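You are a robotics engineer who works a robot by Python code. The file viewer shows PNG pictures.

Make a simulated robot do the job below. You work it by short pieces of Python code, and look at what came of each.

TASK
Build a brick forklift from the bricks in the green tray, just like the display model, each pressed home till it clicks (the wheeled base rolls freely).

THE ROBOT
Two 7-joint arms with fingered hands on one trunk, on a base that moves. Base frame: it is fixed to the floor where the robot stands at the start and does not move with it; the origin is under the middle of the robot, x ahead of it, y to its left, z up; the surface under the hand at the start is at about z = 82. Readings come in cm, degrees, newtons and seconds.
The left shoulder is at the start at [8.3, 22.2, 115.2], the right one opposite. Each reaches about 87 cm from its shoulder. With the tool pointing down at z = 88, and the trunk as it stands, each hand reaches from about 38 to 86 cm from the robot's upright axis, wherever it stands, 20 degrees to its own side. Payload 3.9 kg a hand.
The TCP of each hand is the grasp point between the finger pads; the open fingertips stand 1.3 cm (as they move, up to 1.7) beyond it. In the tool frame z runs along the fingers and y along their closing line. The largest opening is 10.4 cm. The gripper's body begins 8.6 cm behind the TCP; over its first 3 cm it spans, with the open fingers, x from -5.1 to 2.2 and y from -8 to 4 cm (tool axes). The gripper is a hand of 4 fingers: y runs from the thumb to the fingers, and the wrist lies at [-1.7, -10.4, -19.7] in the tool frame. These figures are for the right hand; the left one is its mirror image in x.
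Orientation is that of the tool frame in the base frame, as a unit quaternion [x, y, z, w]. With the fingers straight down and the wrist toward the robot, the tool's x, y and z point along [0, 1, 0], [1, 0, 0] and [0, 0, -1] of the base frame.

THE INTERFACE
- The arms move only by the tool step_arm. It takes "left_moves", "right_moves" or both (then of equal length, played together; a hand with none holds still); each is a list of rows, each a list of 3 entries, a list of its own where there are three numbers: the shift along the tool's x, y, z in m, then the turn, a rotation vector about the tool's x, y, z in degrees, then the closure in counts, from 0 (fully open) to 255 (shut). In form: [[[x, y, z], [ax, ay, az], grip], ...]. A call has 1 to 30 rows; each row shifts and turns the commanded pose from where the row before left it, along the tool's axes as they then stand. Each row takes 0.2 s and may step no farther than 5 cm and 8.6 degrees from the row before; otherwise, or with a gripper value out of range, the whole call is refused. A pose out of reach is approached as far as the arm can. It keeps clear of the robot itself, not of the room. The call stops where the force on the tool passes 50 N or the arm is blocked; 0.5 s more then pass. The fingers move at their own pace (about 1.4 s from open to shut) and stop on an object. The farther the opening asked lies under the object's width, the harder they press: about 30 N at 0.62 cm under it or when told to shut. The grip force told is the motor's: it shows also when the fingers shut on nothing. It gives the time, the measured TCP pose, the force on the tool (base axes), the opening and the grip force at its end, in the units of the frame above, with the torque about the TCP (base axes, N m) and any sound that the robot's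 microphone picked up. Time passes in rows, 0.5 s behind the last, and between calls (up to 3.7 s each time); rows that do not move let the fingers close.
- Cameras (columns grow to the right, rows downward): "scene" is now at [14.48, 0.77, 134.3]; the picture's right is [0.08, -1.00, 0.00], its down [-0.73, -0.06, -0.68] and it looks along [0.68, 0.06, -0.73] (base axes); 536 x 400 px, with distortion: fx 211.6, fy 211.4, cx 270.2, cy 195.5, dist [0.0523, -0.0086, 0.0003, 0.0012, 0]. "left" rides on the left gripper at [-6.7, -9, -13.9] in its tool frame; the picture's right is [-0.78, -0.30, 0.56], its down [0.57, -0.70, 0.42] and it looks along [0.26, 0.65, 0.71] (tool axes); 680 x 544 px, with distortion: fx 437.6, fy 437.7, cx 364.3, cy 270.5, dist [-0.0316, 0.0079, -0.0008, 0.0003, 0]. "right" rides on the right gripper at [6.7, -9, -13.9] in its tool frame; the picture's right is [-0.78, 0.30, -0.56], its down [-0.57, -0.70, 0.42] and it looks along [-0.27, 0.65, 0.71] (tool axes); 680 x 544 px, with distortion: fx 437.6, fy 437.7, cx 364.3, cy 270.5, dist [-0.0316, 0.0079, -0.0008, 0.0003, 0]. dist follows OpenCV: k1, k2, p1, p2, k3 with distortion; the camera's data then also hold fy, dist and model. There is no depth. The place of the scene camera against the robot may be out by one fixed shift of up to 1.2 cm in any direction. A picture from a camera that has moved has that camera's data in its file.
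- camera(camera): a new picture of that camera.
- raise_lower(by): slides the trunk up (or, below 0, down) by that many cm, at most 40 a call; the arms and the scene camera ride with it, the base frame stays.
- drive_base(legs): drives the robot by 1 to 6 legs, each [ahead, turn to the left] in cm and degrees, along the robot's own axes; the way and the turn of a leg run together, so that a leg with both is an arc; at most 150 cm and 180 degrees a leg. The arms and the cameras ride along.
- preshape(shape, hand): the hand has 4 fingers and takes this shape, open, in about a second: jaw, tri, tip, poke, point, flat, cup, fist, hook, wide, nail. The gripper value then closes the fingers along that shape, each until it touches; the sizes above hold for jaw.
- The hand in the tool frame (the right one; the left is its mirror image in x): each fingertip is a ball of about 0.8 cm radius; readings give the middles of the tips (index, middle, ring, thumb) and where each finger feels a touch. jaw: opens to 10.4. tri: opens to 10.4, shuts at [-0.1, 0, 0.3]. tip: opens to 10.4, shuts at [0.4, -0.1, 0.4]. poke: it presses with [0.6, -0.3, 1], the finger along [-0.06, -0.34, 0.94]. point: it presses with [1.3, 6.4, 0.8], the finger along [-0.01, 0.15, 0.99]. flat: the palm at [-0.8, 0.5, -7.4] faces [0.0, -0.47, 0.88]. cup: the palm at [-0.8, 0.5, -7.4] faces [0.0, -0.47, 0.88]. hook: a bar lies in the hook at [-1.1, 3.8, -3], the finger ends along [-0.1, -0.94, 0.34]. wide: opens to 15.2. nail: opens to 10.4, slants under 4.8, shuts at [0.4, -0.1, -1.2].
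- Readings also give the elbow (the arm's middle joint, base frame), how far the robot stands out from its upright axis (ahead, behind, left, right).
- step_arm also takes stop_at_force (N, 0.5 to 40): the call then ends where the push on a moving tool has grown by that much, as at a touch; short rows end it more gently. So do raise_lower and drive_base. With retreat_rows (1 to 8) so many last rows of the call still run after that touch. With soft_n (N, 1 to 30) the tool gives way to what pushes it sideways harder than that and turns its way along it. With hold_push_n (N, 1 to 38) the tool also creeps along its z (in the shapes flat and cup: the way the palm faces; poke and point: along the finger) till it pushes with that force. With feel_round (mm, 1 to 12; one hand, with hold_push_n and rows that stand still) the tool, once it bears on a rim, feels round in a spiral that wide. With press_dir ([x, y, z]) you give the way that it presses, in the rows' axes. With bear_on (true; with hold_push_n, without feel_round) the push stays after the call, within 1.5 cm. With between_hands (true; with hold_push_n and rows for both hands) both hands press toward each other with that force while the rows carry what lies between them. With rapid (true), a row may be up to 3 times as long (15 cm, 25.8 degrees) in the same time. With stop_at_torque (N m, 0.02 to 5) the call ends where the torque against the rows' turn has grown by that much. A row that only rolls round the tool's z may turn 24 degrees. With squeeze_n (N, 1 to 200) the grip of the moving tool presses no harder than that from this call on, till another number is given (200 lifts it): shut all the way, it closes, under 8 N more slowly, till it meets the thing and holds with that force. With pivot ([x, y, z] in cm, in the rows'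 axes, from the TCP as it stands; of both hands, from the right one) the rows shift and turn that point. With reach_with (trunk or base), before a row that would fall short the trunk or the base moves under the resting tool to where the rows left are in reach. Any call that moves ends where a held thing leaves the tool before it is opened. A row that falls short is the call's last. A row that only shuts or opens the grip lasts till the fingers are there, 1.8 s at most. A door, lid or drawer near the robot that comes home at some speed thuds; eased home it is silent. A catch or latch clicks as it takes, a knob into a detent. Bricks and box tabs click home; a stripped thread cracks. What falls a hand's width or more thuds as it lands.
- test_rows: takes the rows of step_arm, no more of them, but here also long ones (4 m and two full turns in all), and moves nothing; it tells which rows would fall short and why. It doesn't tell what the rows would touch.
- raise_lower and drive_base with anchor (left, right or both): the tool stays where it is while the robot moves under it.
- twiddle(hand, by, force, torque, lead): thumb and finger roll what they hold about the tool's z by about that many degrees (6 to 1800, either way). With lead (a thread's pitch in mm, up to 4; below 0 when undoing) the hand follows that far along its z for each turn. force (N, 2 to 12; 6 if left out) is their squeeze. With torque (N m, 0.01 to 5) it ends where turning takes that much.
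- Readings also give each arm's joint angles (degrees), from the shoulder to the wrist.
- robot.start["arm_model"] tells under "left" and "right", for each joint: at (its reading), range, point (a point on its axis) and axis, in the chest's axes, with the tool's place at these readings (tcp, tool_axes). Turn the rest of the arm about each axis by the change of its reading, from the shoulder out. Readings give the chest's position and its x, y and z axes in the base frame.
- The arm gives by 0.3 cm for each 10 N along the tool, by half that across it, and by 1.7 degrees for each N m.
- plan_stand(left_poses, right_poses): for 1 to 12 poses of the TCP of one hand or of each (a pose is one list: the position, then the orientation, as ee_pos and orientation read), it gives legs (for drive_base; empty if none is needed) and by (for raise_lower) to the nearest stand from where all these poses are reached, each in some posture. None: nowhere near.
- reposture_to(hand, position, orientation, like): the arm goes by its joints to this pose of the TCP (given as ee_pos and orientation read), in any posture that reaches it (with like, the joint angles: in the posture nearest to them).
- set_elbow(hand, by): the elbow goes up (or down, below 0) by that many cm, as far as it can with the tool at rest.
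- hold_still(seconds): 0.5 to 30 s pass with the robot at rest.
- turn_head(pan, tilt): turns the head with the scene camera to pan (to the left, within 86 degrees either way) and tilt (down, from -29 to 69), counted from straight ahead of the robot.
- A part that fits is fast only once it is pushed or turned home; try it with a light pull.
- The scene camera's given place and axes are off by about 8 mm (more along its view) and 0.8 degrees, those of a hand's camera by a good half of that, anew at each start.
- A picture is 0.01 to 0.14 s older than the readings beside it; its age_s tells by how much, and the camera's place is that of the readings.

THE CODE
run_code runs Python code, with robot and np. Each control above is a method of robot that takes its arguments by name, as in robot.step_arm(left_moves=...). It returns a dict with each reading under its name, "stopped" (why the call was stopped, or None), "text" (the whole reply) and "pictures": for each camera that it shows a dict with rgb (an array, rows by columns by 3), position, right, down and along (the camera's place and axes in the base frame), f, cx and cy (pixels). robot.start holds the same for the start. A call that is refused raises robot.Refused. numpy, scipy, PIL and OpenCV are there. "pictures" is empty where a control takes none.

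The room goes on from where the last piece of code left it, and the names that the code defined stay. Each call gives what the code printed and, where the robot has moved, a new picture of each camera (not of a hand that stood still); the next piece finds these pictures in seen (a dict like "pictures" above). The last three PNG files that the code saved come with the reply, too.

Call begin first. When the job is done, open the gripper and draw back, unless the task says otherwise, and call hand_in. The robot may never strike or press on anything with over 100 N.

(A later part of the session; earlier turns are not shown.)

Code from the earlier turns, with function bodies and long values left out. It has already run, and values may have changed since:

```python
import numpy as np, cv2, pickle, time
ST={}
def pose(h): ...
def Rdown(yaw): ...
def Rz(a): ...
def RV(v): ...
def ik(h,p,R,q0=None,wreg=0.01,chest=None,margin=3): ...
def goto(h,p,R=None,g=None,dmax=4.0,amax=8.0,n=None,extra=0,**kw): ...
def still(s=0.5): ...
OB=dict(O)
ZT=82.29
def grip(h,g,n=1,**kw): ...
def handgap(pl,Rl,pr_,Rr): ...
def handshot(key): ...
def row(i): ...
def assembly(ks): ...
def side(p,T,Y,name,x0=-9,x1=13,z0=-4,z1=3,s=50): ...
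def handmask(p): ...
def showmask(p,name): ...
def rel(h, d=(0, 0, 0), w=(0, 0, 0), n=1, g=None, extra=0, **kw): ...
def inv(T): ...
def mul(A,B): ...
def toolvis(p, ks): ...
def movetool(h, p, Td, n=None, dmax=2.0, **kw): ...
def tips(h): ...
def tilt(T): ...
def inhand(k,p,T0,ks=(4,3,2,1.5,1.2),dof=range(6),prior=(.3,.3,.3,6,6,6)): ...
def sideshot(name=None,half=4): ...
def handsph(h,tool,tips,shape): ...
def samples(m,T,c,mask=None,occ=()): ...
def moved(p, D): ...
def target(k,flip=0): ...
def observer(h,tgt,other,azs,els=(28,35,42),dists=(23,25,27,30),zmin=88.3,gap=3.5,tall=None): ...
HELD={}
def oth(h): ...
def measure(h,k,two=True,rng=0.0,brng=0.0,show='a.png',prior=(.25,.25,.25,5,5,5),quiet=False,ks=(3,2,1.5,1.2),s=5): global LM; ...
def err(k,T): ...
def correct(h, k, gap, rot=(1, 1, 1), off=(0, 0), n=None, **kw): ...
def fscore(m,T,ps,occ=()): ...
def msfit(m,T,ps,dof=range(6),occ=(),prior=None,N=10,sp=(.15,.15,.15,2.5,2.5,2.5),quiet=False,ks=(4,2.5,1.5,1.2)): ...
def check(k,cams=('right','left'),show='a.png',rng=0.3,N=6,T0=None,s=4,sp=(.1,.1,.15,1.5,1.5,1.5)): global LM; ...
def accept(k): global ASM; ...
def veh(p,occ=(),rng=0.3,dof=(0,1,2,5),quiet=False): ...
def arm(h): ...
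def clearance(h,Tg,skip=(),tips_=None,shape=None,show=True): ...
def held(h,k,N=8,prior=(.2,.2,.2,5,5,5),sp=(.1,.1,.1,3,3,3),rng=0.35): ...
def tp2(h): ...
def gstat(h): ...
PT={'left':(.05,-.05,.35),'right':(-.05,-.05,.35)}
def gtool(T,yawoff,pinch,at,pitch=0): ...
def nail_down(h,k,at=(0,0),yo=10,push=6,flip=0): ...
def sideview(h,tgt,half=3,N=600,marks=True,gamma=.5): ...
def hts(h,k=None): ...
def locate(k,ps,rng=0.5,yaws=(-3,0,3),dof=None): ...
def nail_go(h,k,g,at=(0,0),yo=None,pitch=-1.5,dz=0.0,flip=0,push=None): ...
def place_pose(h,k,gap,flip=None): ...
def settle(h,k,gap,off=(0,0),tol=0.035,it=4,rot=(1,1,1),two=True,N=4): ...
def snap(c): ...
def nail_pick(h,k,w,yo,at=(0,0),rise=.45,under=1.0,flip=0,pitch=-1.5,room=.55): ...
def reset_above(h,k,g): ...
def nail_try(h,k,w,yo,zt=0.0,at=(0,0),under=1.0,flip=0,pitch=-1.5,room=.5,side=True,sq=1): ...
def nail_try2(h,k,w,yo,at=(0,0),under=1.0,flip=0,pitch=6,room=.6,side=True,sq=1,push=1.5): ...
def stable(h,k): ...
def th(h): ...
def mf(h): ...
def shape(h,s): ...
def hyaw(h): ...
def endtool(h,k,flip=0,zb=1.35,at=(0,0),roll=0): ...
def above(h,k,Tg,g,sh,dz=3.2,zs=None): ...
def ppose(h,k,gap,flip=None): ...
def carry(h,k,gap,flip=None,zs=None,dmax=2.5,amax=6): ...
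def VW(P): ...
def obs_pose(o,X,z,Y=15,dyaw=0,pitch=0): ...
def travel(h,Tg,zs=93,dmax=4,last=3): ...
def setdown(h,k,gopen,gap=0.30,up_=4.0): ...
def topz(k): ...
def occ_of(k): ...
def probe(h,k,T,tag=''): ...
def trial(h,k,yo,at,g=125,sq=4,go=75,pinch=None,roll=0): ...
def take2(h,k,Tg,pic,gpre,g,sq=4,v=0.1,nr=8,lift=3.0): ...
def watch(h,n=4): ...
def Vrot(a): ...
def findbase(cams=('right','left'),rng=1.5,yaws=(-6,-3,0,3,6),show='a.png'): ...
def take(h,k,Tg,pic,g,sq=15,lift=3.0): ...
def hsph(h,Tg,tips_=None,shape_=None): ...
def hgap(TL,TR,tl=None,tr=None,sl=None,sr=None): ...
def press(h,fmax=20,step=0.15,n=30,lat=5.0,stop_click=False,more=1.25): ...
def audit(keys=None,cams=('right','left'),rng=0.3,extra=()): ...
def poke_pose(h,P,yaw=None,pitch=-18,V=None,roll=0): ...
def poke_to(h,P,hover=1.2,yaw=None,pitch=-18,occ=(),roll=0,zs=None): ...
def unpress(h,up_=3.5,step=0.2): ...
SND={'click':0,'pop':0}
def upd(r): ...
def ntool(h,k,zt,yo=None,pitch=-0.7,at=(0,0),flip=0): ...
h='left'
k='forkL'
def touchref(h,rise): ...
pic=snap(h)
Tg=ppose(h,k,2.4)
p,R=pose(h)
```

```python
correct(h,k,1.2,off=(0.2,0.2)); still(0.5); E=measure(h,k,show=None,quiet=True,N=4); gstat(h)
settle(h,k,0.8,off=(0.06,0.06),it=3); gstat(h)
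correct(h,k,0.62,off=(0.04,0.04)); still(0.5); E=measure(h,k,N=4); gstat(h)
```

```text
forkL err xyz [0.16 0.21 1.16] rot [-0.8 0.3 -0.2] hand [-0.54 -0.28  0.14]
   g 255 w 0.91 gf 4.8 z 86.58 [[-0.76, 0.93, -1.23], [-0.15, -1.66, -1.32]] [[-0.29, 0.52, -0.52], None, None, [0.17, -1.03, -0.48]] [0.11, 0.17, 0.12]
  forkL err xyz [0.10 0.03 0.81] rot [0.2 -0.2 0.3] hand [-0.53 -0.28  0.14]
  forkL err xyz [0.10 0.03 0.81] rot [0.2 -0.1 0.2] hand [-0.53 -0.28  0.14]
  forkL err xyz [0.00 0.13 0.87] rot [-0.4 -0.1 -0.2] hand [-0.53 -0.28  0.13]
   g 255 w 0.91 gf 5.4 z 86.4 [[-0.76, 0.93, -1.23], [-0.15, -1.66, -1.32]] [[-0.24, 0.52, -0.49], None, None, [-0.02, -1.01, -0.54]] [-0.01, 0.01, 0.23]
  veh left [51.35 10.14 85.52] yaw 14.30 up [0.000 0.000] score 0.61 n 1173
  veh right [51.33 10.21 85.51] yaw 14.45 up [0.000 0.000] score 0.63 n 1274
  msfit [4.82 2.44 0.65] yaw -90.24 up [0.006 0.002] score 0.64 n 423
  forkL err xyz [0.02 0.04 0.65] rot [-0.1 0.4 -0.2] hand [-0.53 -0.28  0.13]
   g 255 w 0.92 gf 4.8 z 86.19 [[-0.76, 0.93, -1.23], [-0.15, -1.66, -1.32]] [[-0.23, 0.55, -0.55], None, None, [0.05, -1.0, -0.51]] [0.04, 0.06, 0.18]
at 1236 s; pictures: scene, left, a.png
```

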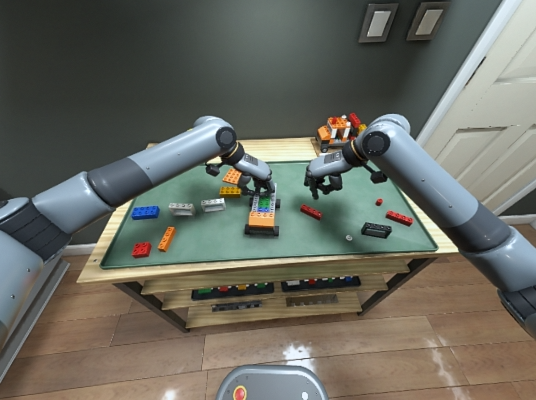

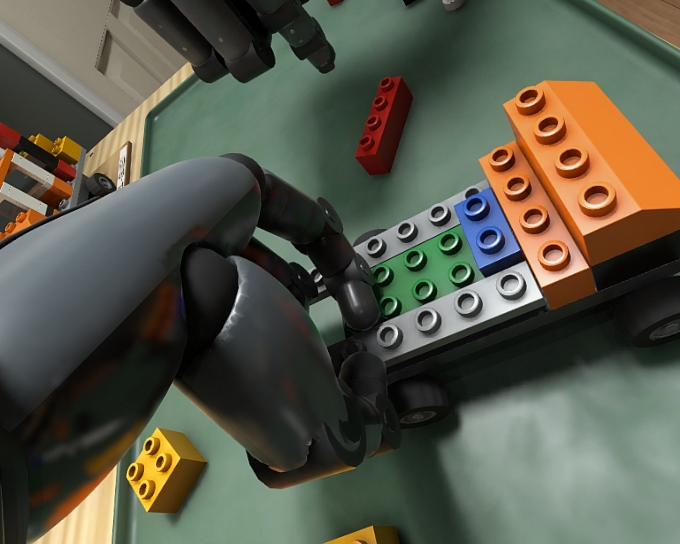

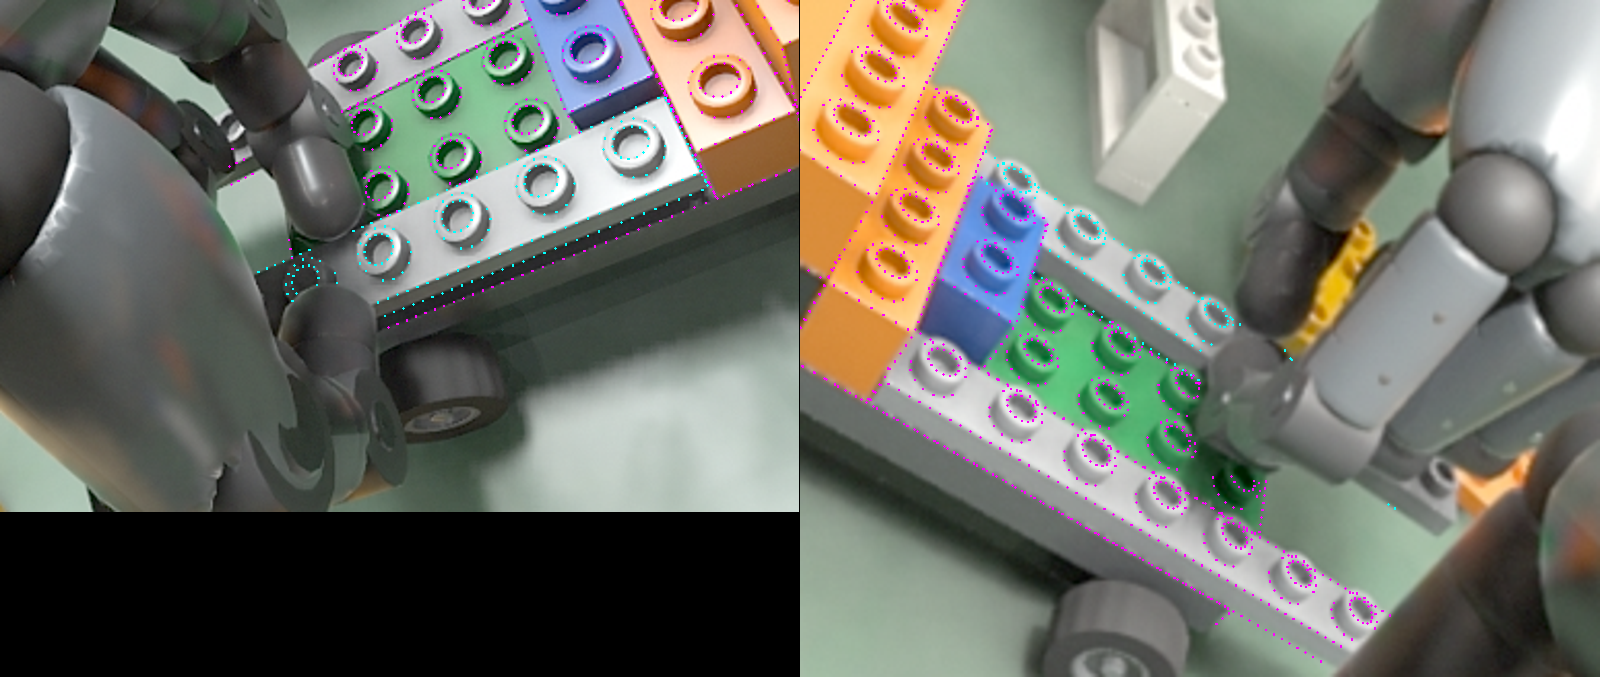

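```python
correct(h,k,0.57,off=(0.03,0.03),rot=(0,0,1)); still(0.5); gstat(h); E=measure(h,k,quiet=True,N=4,show=None)
grip(h,212,n=2); gstat(h); rel(h,d=(0,0,1.0),n=2); rel(h,d=(0,0,2.5),n=2); still(0.5)
check(k,T0=(target(k)[0]+[0,0,0.37],LM['T'][1]))
```

```text
g 255 w 0.93 gf 5.4 z 86.19 [[-0.76, 0.93, -1.23], [-0.15, -1.66, -1.32]] [[-0.27, 0.79, -0.54], None, None, [0.02, -0.98, -0.58]] [-0.3, -0.17, 2.1]
  forkL err xyz [0.00 0.05 0.66] rot [2.2 0.4 0.1] hand [-0.53 -0.29  0.11]
   g 212 w 1.84 gf 0.1 z 86.16 [[-0.88, 1.46, -1.18], [-0.09, -1.95, -1.38]] [[-0.4, 1.55, -0.49], None, None, None] [0.0, 0.3, 2.07]
  veh right [51.35 10.20 85.51] yaw 14.48 up [0.000 0.000] score 0.62 n 1332
  veh left [51.46 10.18 85.55] yaw 14.40 up [0.000 0.000] score 0.65 n 1339
  msfit [4.80 2.42 0.35] yaw -89.85 up [-0.003 0.014] score 0.67 n 603
  forkL err xyz [0.00 0.02 0.35] rot [-0.8 -0.2 0.1]
at 1240 s; pictures: scene, left, a.png
```

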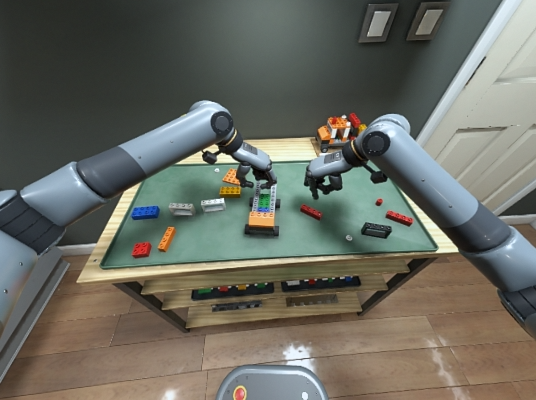

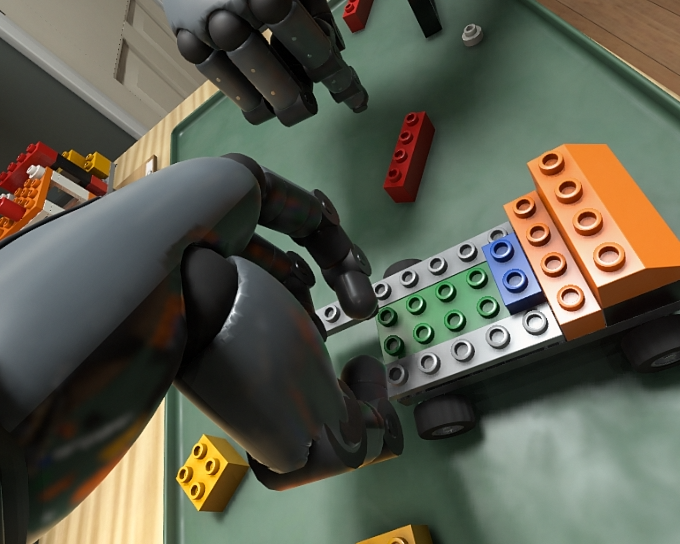

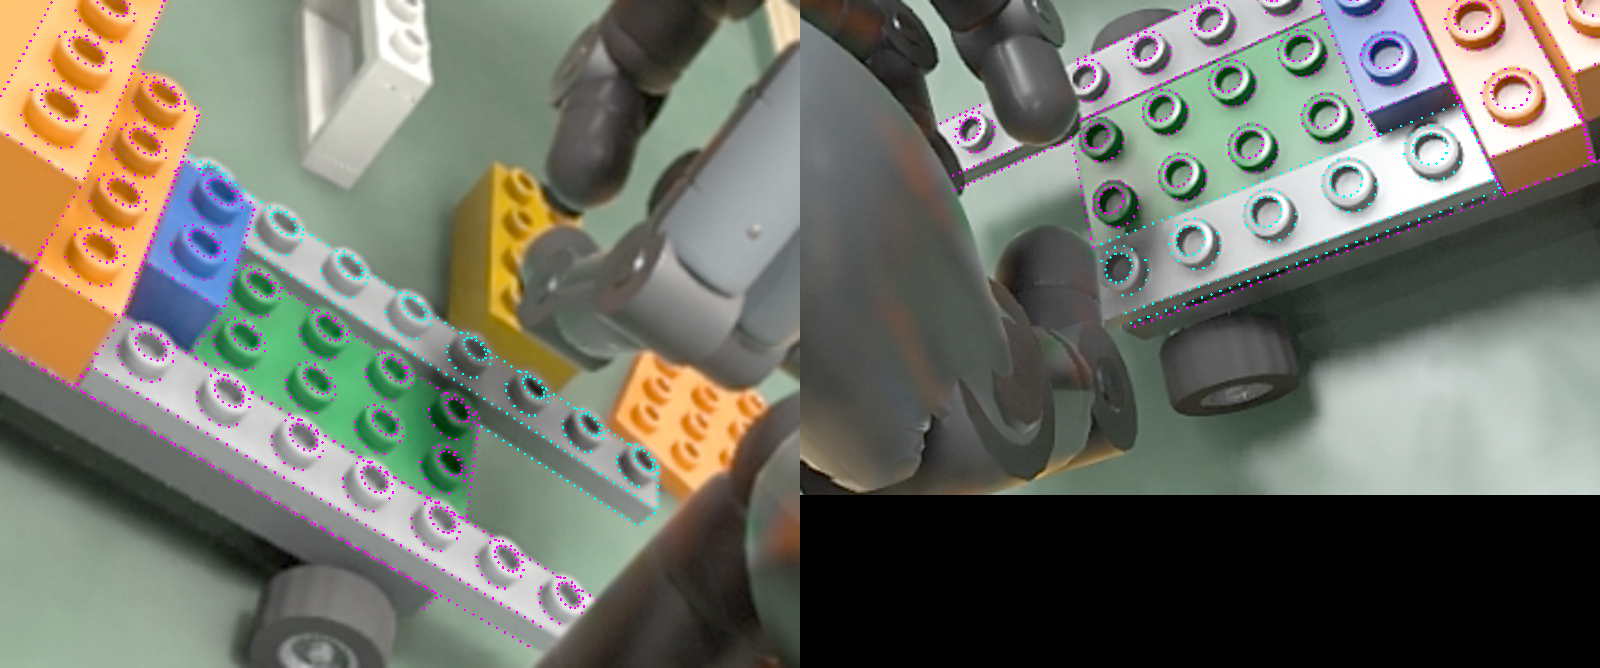

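```python
oc=occ_of(k); rel(h,d=(0,0,1),n=1)
poke_to(h,(2.4,2.5,topz(k)+0.36+0.45),occ=oc)
ok=press(h,fmax=26,step=0.18); unpress(h); check(k,T0=target(k)); print(SND)
```

```text
veh left [51.32 10.06 85.45] yaw 14.47 up [0.000 0.000] score 0.68 n 816
left t 1246.2 p [53.7  13.57 88.05] yaw -65.8 z [0.127, -0.284, -0.95] F [0.2, 0.5, 0.0] M [0.02, 0.03, -0.02] w 0.0 gf 0.1 stop None
   >> ['heard: click']
   press 88.01:0.4 87.86:2.9 87.94:5.6 87.91:7.0 87.77:8.6 87.67:11.3 87.52:10.4 87.47:11.2 CLICK 87.40:15.1(-0.3,1.8) 87.39:16.3(-0.5,1.9) 87.37:19.9(-0.6,2.4) 87.36:22.9(-1.2,2.8) 87.40:24.5(-0.5,2.9) 87.38:27.7(-0.5,1.8)
   unload 26.4 21.9 19.7 16.7 13.4 10.1 6.9 5.6 2.6 1.3 -0.2
  veh right [51.28 10.24 85.55] yaw 14.38 up [0.000 0.000] score 0.63 n 1329
  veh left [51.28 10.11 85.45] yaw 14.46 up [0.000 0.000] score 0.70 n 933
  msfit [4.80 2.43 0.00] yaw 89.99 up [-0.001 -0.024] score 0.71 n 511
  forkL err xyz [0.00 0.03 0.00] rot [1.4 -0.1 -0.0]
{'click': 9, 'pop': 2}
at 1267 s; pictures: scene, left, a.png
```

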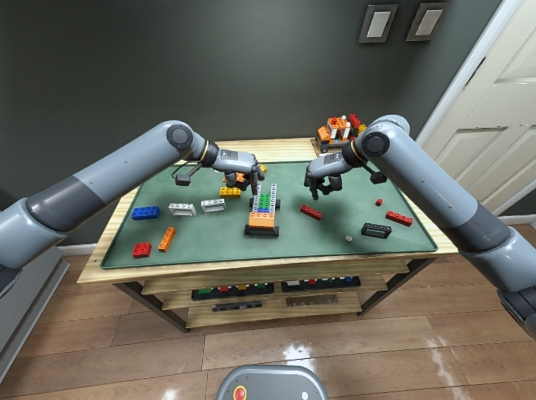

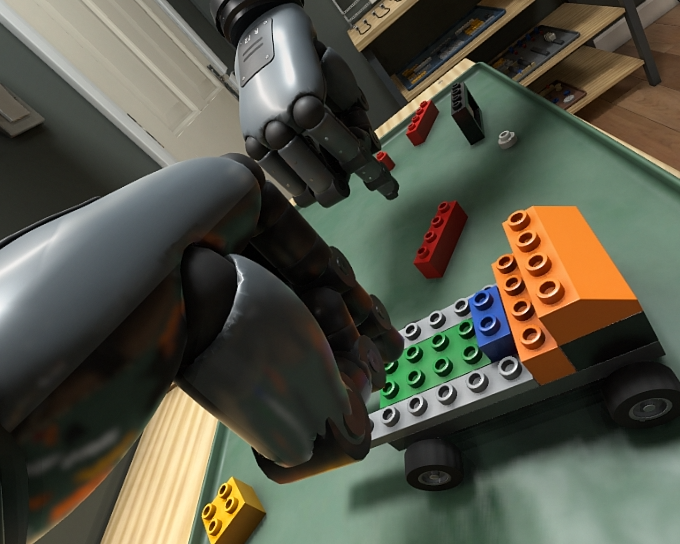

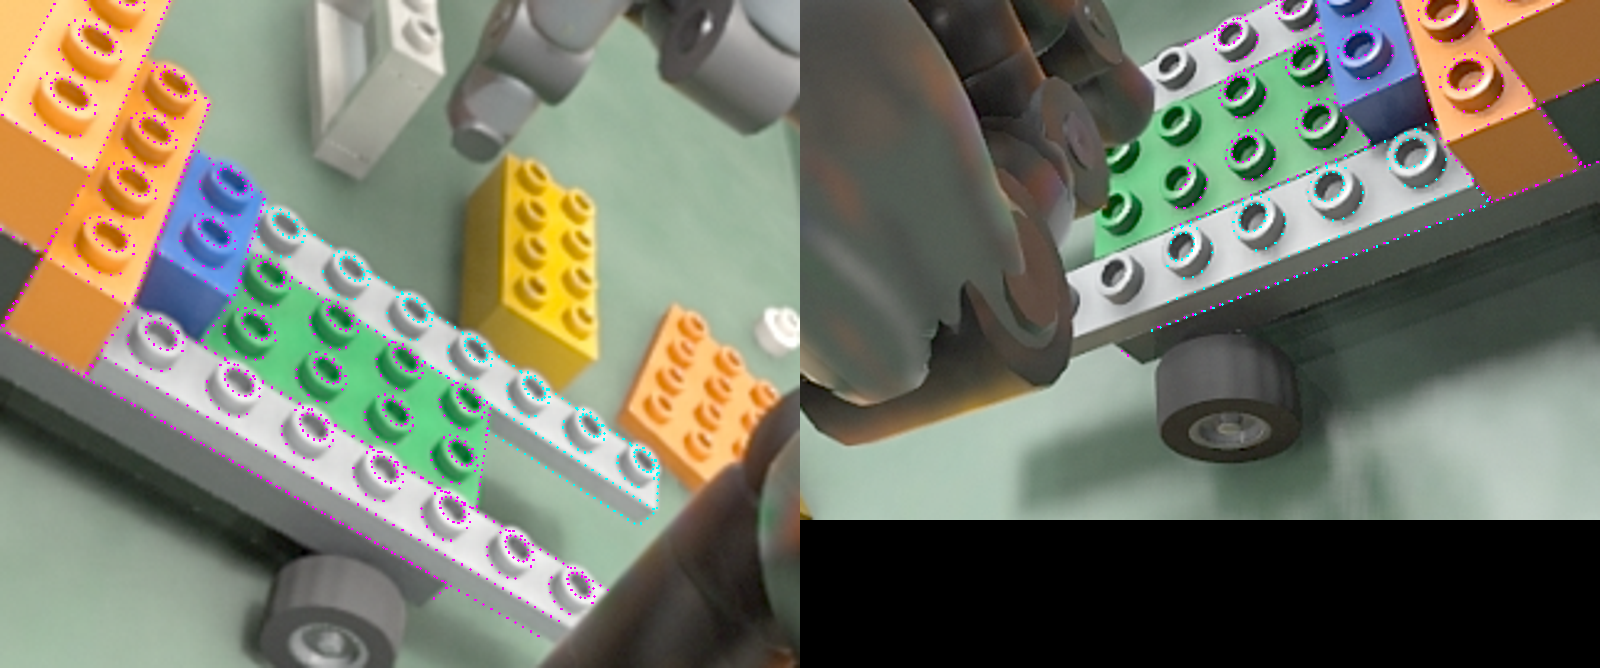

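```python
accept('forkL'); h='left';k='orangeL'
tri_n=[[-0.85, 2.1, 0.38], [1.11, 2.1, 0.41], [2.98, -0.72, -5.27], [0.05, -2.3, 0.33]]
Tg=gtool(OB[k],180,PT[h],(0,0,1.3)); print(ik(h,*Tg)); clearance(h,Tg,skip=(k,),tips_=tri_n,shape='tri')
pic=above(h,k,Tg,185,'tri',dz=3.5,zs=93); tips(h)
Tg=gtool(OB[k],180,PT[h],(0,0,1.3)); clearance(h,Tg,skip=(k,))
```

```text
done: ['blue12', 'forkC', 'orangeR', 'black24', 'slope', 'green', 'forkL']
(array([ 18.13,  83.6 , -27.45, 114.75, 115.91, -68.11, -71.23]), np.float64(0.028753321738321392))
   clear [(0.69, 'red22'), (2.21, 'rim'), (4.56, 'winA')]
   orangeL [36.49 31.74 82.28] yaw 102.32 up [0.000 0.000] score 0.69 n 166
left t 1274.3 p [36.31 31.93 87.47] yaw -77.8 z [-0.001, 0.006, -1.0] F [1.4, 0.4, -0.7] M [-0.01, 0.01, -0.01] w 2.93 gf 0.0 stop None
   tips [[-0.83, 2.19, 0.48], [1.09, 2.2, 0.44], [2.93, -0.72, -5.4], [-0.02, -2.25, 0.32]]
   clear [(0.71, 'red22'), (2.13, 'rim'), (4.59, 'winA')]
at 1274 s; pictures: scene, left, a.png
```

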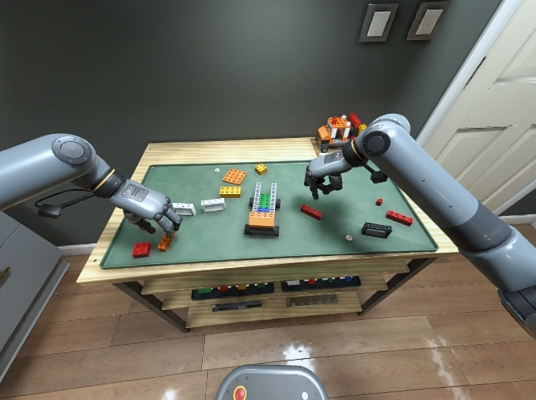

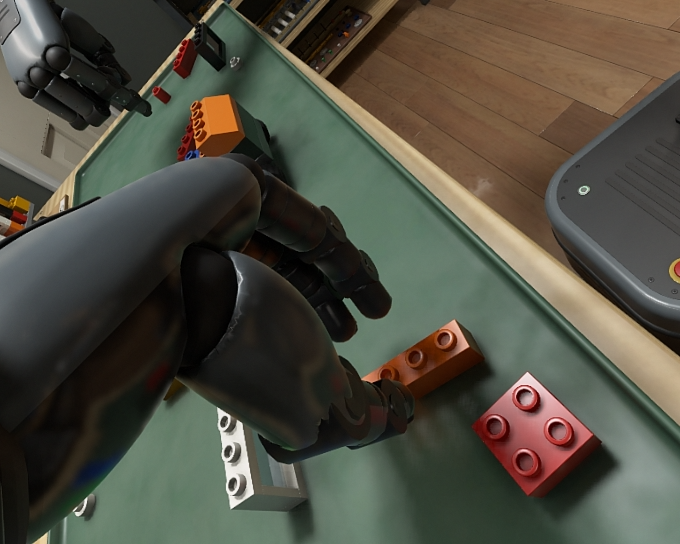

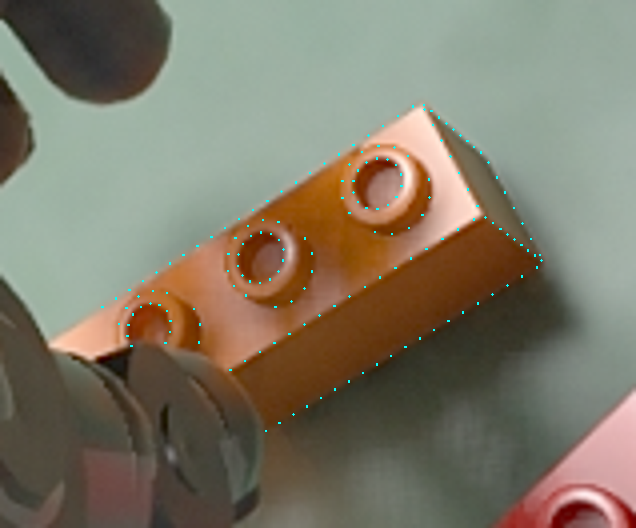

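```python
ok=take(h,k,gtool(OB[k],180,PT[h],(0,0,1.35)),pic,255,sq=16,lift=3); print(ok)
if ok:
    rel(h,d=(0,0,4.5),n=3)
    c=[]
    for fl in (0,180):
        T_=ppose(h,k,1.5,flip=fl); c.append((abs(np.degrees(np.arctan2(T_[1][1,1],T_[1][0,1]))-14),fl))
    fl=min(c)[1]; T_=ppose(h,k,0.3,flip=fl); clearance(h,T_,skip=(k,)); print(ik(h,*T_), 'gap to right hand %.1f'%hgap(T_,pose('right')))
    Tg=carry(h,k,1.5,flip=fl,zs=92.5); E=measure(h,k,rng=0.4,brng=0.2)
```

```text
heights [1.14 1.18 7.01 1.28] [0.01, 0.21, 0.17]
   closed [0.6, -0.4, -0.5] 16.1 [1.19 1.34 7.49 1.37]
   g 255 w 1.28 gf 15.8 z 86.75 [[-0.81, 1.17, 0.44], [1.02, 1.26, 0.31], [-0.01, -1.44, 0.24]] [[-0.85, 0.64, 0.3], [1.11, 0.68, 0.3], None, [-0.03, -0.84, 0.2]] [0.51, 0.29, 0.19]
  msfit [36.55 31.77 85.13] yaw 103.00 up [-0.007 -0.010] score 0.71 n 127
   in hand [0.07 0.06 1.68] tilt -0.4 -0.6 w 1.28 15.8
   slid 0.07
True
   place yaw -166 [53.67 10.84 89.32]
   place yaw 14 [53.54 10.71 89.32]
   place yaw 14 [53.54 10.71 88.12]
   clear [(-0.06, '*blue12'), (0.52, '*green'), (0.7, '*forkC')]
(array([ 31.92,  28.19, -46.07, 117.32,  13.29, -92.03,  57.27]), np.float64(0.08976311366762237)) gap to right hand 7.7
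   place yaw 14 [53.54 10.71 89.32]
   g 255 w 1.21 gf 15.7 z 89.24 [[-0.82, 1.34, 0.42], [1.02, 1.26, 0.31], [0.0, -1.39, 0.2]] [[-0.81, 0.84, 0.35], [1.13, 0.72, 0.35], None, [0.01, -0.84, 0.12]] [0.14, -0.49, -0.04]
  veh left [51.35 10.19 85.57] yaw 14.45 up [0.000 0.000] score 0.68 n 1011
  veh right [51.29 10.24 85.55] yaw 14.39 up [0.000 0.000] score 0.61 n 1400
  msfit [2.22 -0.02 2.23] yaw -179.71 up [0.015 -0.007] score 0.74 n 344
  orangeL err xyz [-0.18 -0.02 1.59] rot [0.4 0.8 0.3] hand [ 0.04 -0.05  1.49]
at 1287 s; pictures: scene, left, a.png
```

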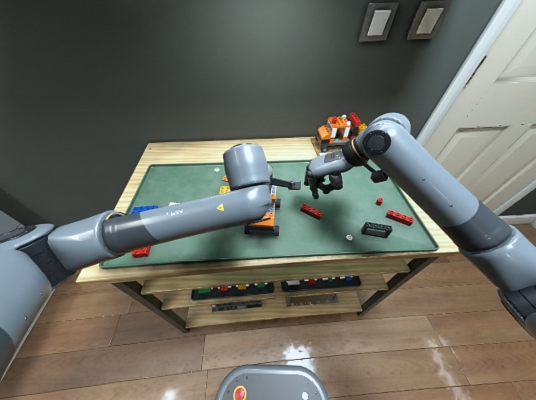

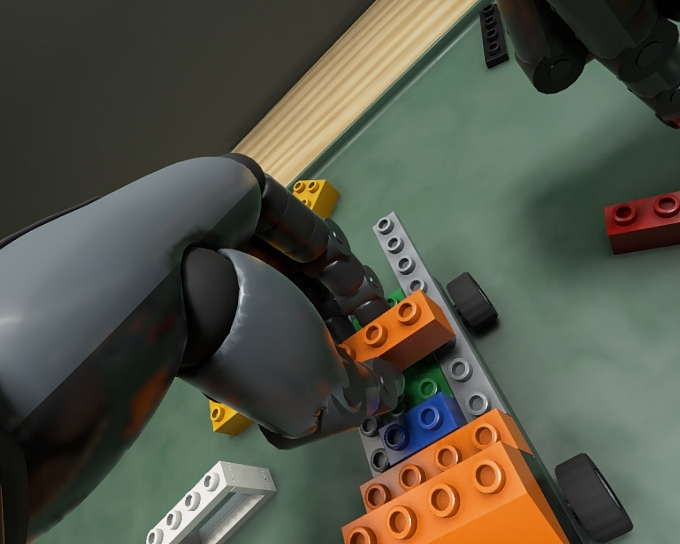

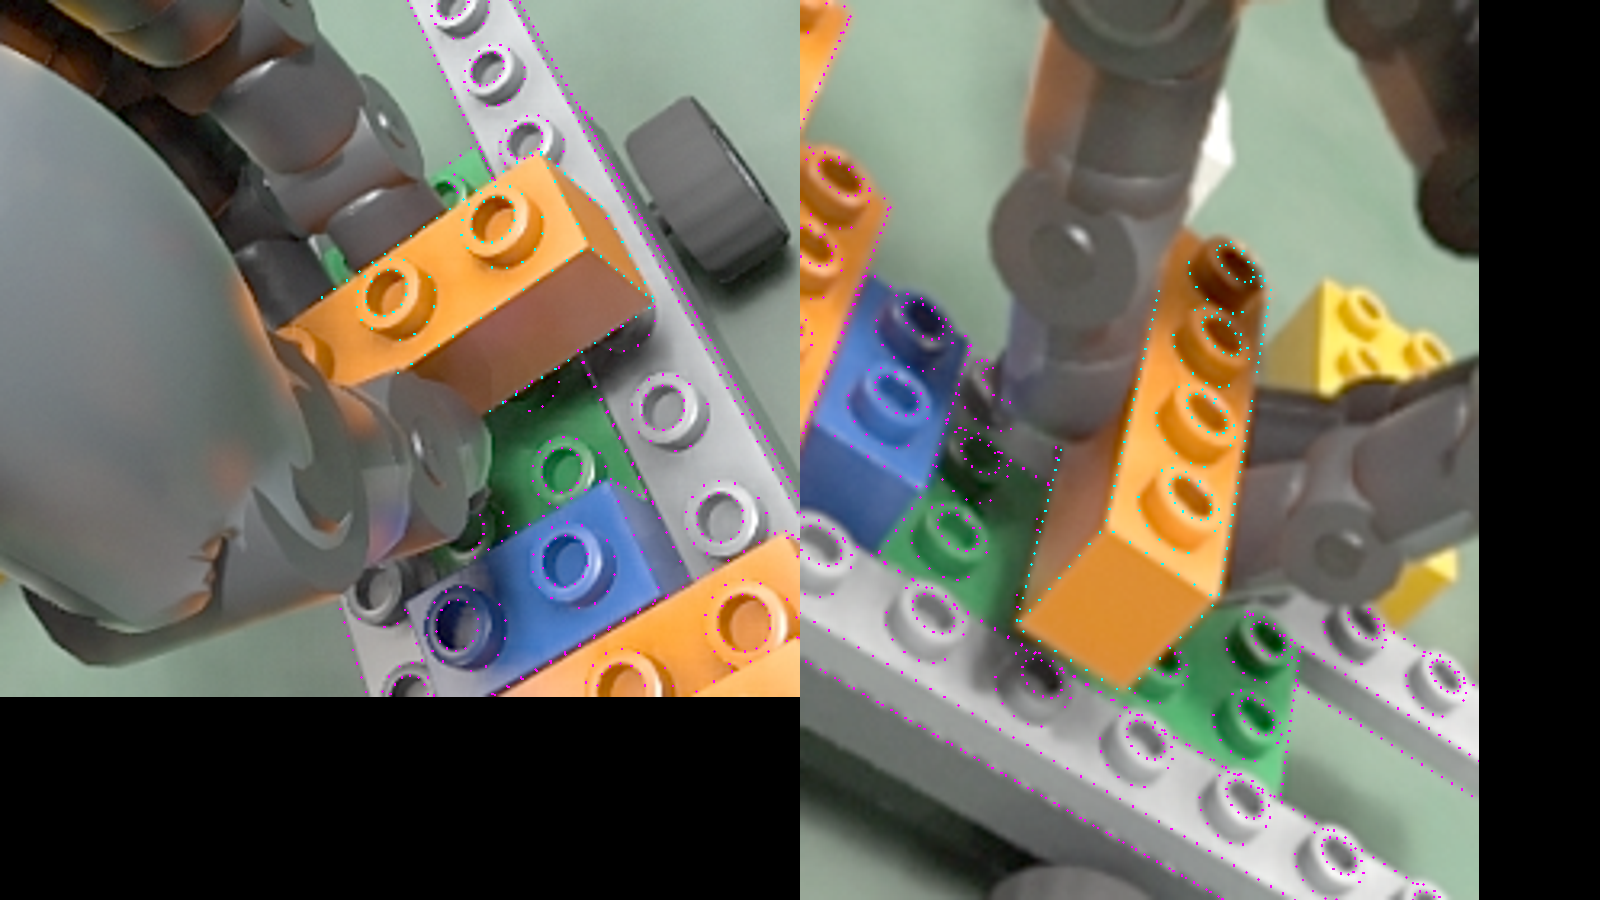

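```python
settle(h,k,0.62,it=4); gstat(h)
setdown(h,k,205,gap=0.42)
```

```text
orangeL err xyz [-0.02 0.05 0.67] rot [0.0 -0.0 0.3] hand [ 0.04 -0.05  1.49]
  orangeL err xyz [0.06 -0.05 0.61] rot [0.2 0.0 0.0] hand [ 0.05 -0.05  1.49]
  orangeL err xyz [-0.02 -0.05 0.59] rot [0.1 -0.0 -0.0] hand [ 0.05 -0.05  1.48]
  orangeL err xyz [-0.05 0.03 0.64] rot [1.2 0.2 0.0] hand [ 0.05 -0.09  1.52]
   g 255 w 1.09 gf 16.3 z 88.29 [[-0.82, 1.19, 0.35], [1.08, 1.13, 0.3], [0.0, -1.39, 0.2]] [[-0.77, 0.64, 0.49], [1.08, 0.67, 0.18], None, [0.01, -0.86, 0.29]] [0.19, -0.25, -0.22]
   g 255 w 1.09 gf 16.0 z 88.05 [[-0.88, 1.23, 0.39], [1.08, 1.13, 0.3], [0.0, -1.39, 0.2]] [[-0.8, 0.74, 0.39], [1.14, 0.66, 0.28], None, [-0.02, -0.78, 0.35]] [-0.03, -0.1, -0.51]
  orangeL err xyz [-0.01 0.02 0.41] rot [0.0 0.2 0.2] hand [ 0.05 -0.09  1.52]
  veh right [51.01 10.20 85.54] yaw 14.72 up [0.000 0.000] score 0.62 n 1419
  veh left [50.95 10.16 85.47] yaw 14.66 up [0.000 0.000] score 0.64 n 1177
  msfit [2.41 0.02 1.02] yaw 179.96 up [0.088 0.000] score 0.71 n 397
  orangeL err xyz [0.01 0.02 0.38] rot [-0.0 5.1 -0.0]
at 1296 s; pictures: scene, left, a.png
```

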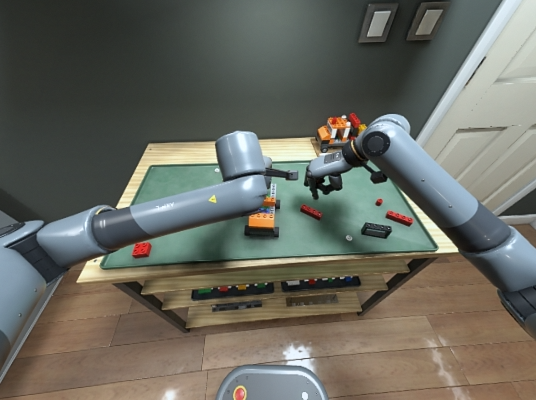

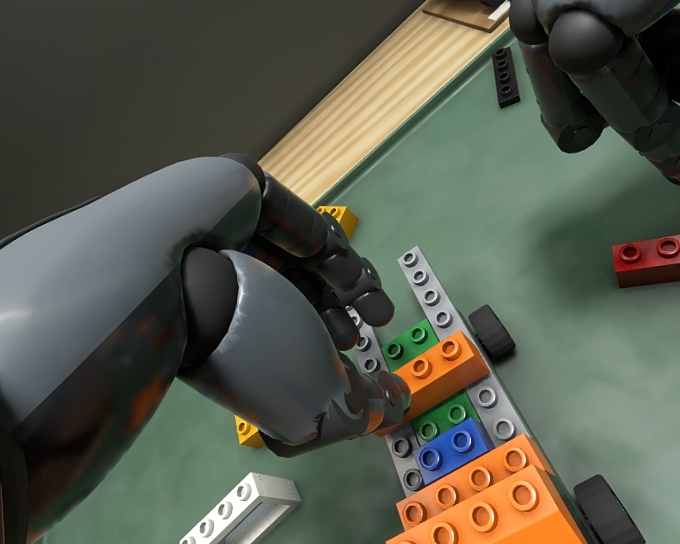

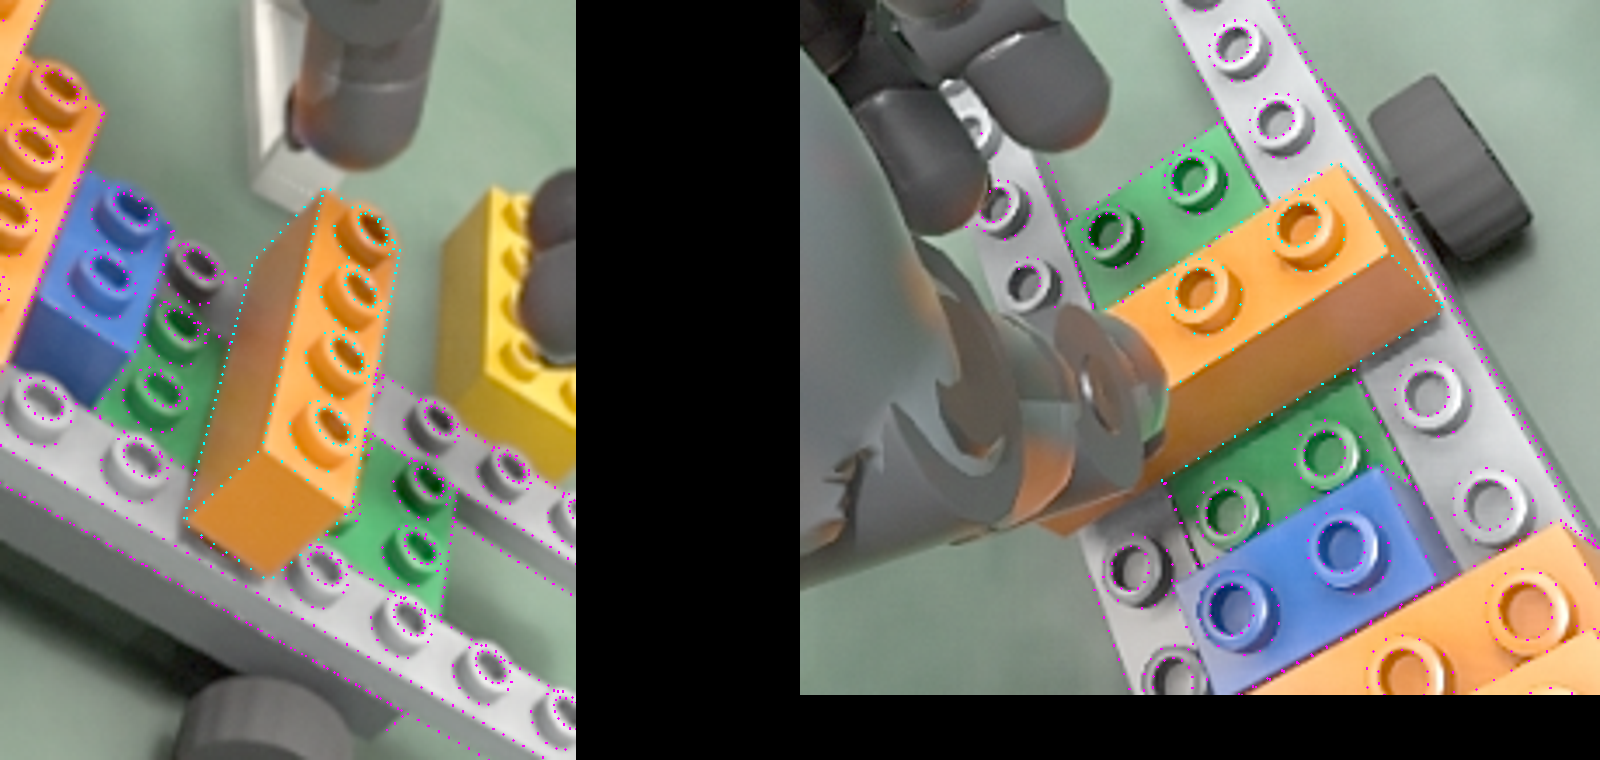

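```python
oc=occ_of(k); rel(h,d=(0,0,2),n=1); shape('left','poke')
travel('left',obs_pose('left',3,4.5,Y=15,dyaw=18),zs=94)
poke_to('right',(2.42,0,topz(k)+0.38+0.35),occ=oc,zs=91)
ok=press('right',fmax=22,step=0.18); unpress('right'); check(k,T0=target(k)); print(SND)
```

```text
veh right [51.02 10.09 85.57] yaw 14.68 up [0.000 0.000] score 0.63 n 1244
right t 1306.8 p [54.05 10.58 89.99] yaw 94.7 z [-0.027, 0.305, -0.952] F [0.0, -0.3, 0.1] M [0.02, -0.01, -0.02] w 0.0 gf 0.1 stop None
   >> ['heard: click']
   press 89.91:1.0 89.79:3.4 89.74:5.2 89.66:7.3 89.71:8.6 89.62:9.8(0.7,-2.0) 89.70:13.1(0.5,-2.6) 89.69:14.6(0.9,-3.8) 89.46:16.1(0.9,-3.5) 89.52:19.0(1.1,-3.4) 89.50:20.8(0.9,-3.2) CLICK 89.50:23.5(0.7,-2.7)
   unload 21.0 17.8 15.9 11.3 9.6 6.8 2.3 0.9 -0.0
  veh right [51.32 10.28 85.54] yaw 14.74 up [0.000 0.000] score 0.65 n 1413
  veh left [51.30 10.17 85.54] yaw 14.68 up [0.000 0.000] score 0.70 n 1585
  msfit [2.42 0.00 0.65] yaw -0.03 up [-0.010 0.002] score 0.67 n 501
  orangeL err xyz [0.02 0.00 0.01] rot [-0.1 -0.6 -0.0]
{'click': 10, 'pop': 2}
at 1332 s; pictures: scene, right, left, a.png
```

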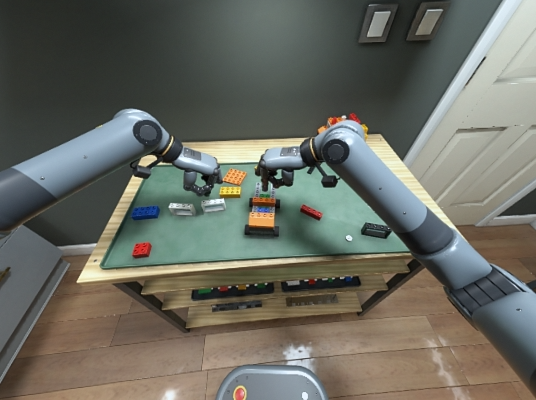

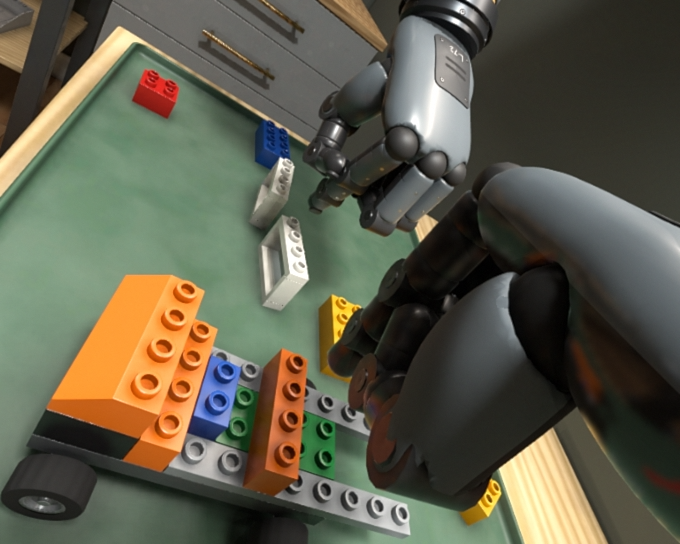

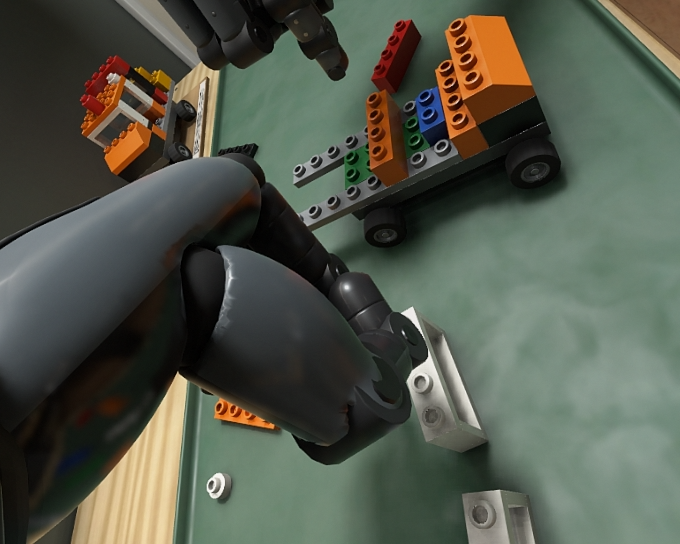

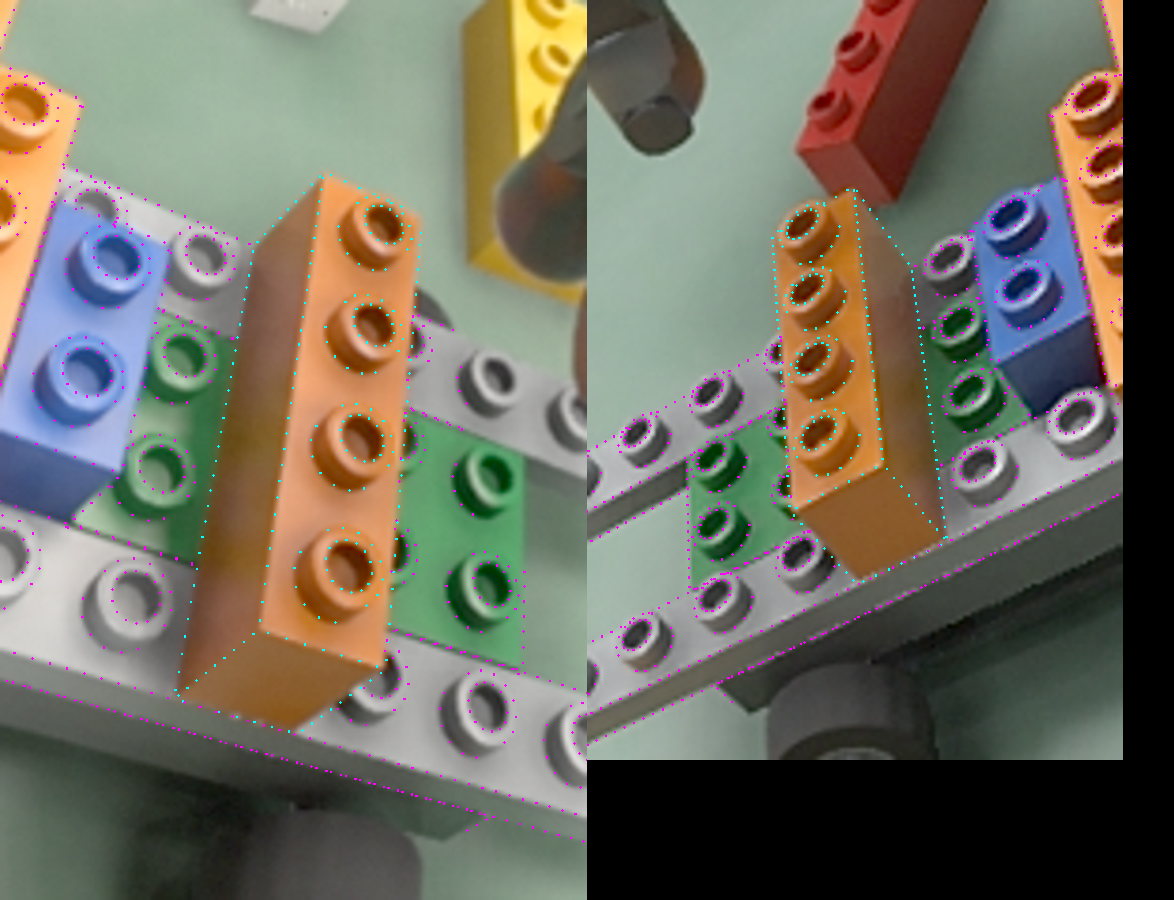

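```python
accept('orangeL'); h='right';k='redA'
pic=above(h,k,endtool(h,k,zb=1.2),70,'tip',dz=3.3,zs=94)
Tg=endtool(h,k,zb=1.2); clearance(h,Tg,skip=(k,))
ok=take(h,k,Tg,pic,165,sq=14); print(ok)
if ok:
    Tg=carry(h,k,1.5,zs=92.5); print('gap %.1f'%hgap(pose('left'),pose('right')))
    E=measure(h,k,rng=0.4,brng=0.2,show=None,N=6); settle(h,k,0.6,it=3); E=measure(h,k,N=4,quiet=True)
```

```text
done: ['blue12', 'forkC', 'orangeR', 'black24', 'slope', 'green', 'forkL', 'orangeL']
   redA [57.39 -2.56 82.25] yaw -14.93 up [0.000 0.000] score 0.58 n 253
right t 1339.2 p [57.78 -2.85 87.04] yaw 67.6 z [-0.004, -0.001, -1.0] F [0.2, -0.1, 0.4] M [0.01, -0.02, -0.01] w 7.72 gf 0.1 stop None
   clear [(3.07, 'base'), (4.23, '*forkC'), (4.8, '*orangeL')]
   heights [1.17 6.22 7.08 1.36] [-0.08, 0.2, 0.05]
   closed [0.4, 0.3, 0.6] 13.9 [1.14 6.72 7.51 1.29]
   g 165 w 5.92 gf 14.5 z 86.99 [[1.01, 3.51, 0.53], [0.01, -3.72, 0.29]] [[0.88, 3.2, 0.54], None, None, [0.12, -3.14, 0.23]] [-0.06, -0.36, 0.0]
  msfit [57.78 -2.12 84.84] yaw -12.17 up [0.009 -0.060] score 0.46 n 207
   in hand [0.28 0.51 2.05] tilt 0.5 -3.4 w 5.92 14.5
   slid 0.39
True
   place yaw 94 [56.97 11.26 89.72]
   g 165 w 5.92 gf 13.5 z 89.64 [[1.01, 3.51, 0.53], [0.01, -3.72, 0.29]] [[0.88, 3.2, 0.5], None, None, [0.05, -3.05, 0.29]] [-0.04, 0.14, -0.15]
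gap 5.2
  veh right [51.24 10.23 85.54] yaw 14.77 up [0.000 0.000] score 0.59 n 1577
  veh left [51.30 10.17 85.53] yaw 14.71 up [0.000 0.000] score 0.69 n 1590
  msfit [5.49 -0.17 2.29] yaw -0.78 up [-0.002 0.004] score 0.41 n 407
  redA err xyz [-0.11 -0.17 1.65] rot [-0.2 -0.1 -0.8] hand [0.4  0.31 1.77]
  redA err xyz [-0.08 -0.16 0.66] rot [-1.1 -0.4 -1.3] hand [0.47 0.22 1.7 ]
  redA err xyz [-0.00 -0.09 0.84] rot [-1.6 -1.0 0.6] hand [0.44 0.05 1.49]
  redA err xyz [-0.09 -0.00 0.57] rot [0.3 0.2 -1.0] hand [0.51 0.03 1.51]
  redA err xyz [-0.09 0.00 0.57] rot [0.3 0.3 -0.9] hand [0.51 0.03 1.52]
at 1353 s; pictures: scene, right, a.png
```

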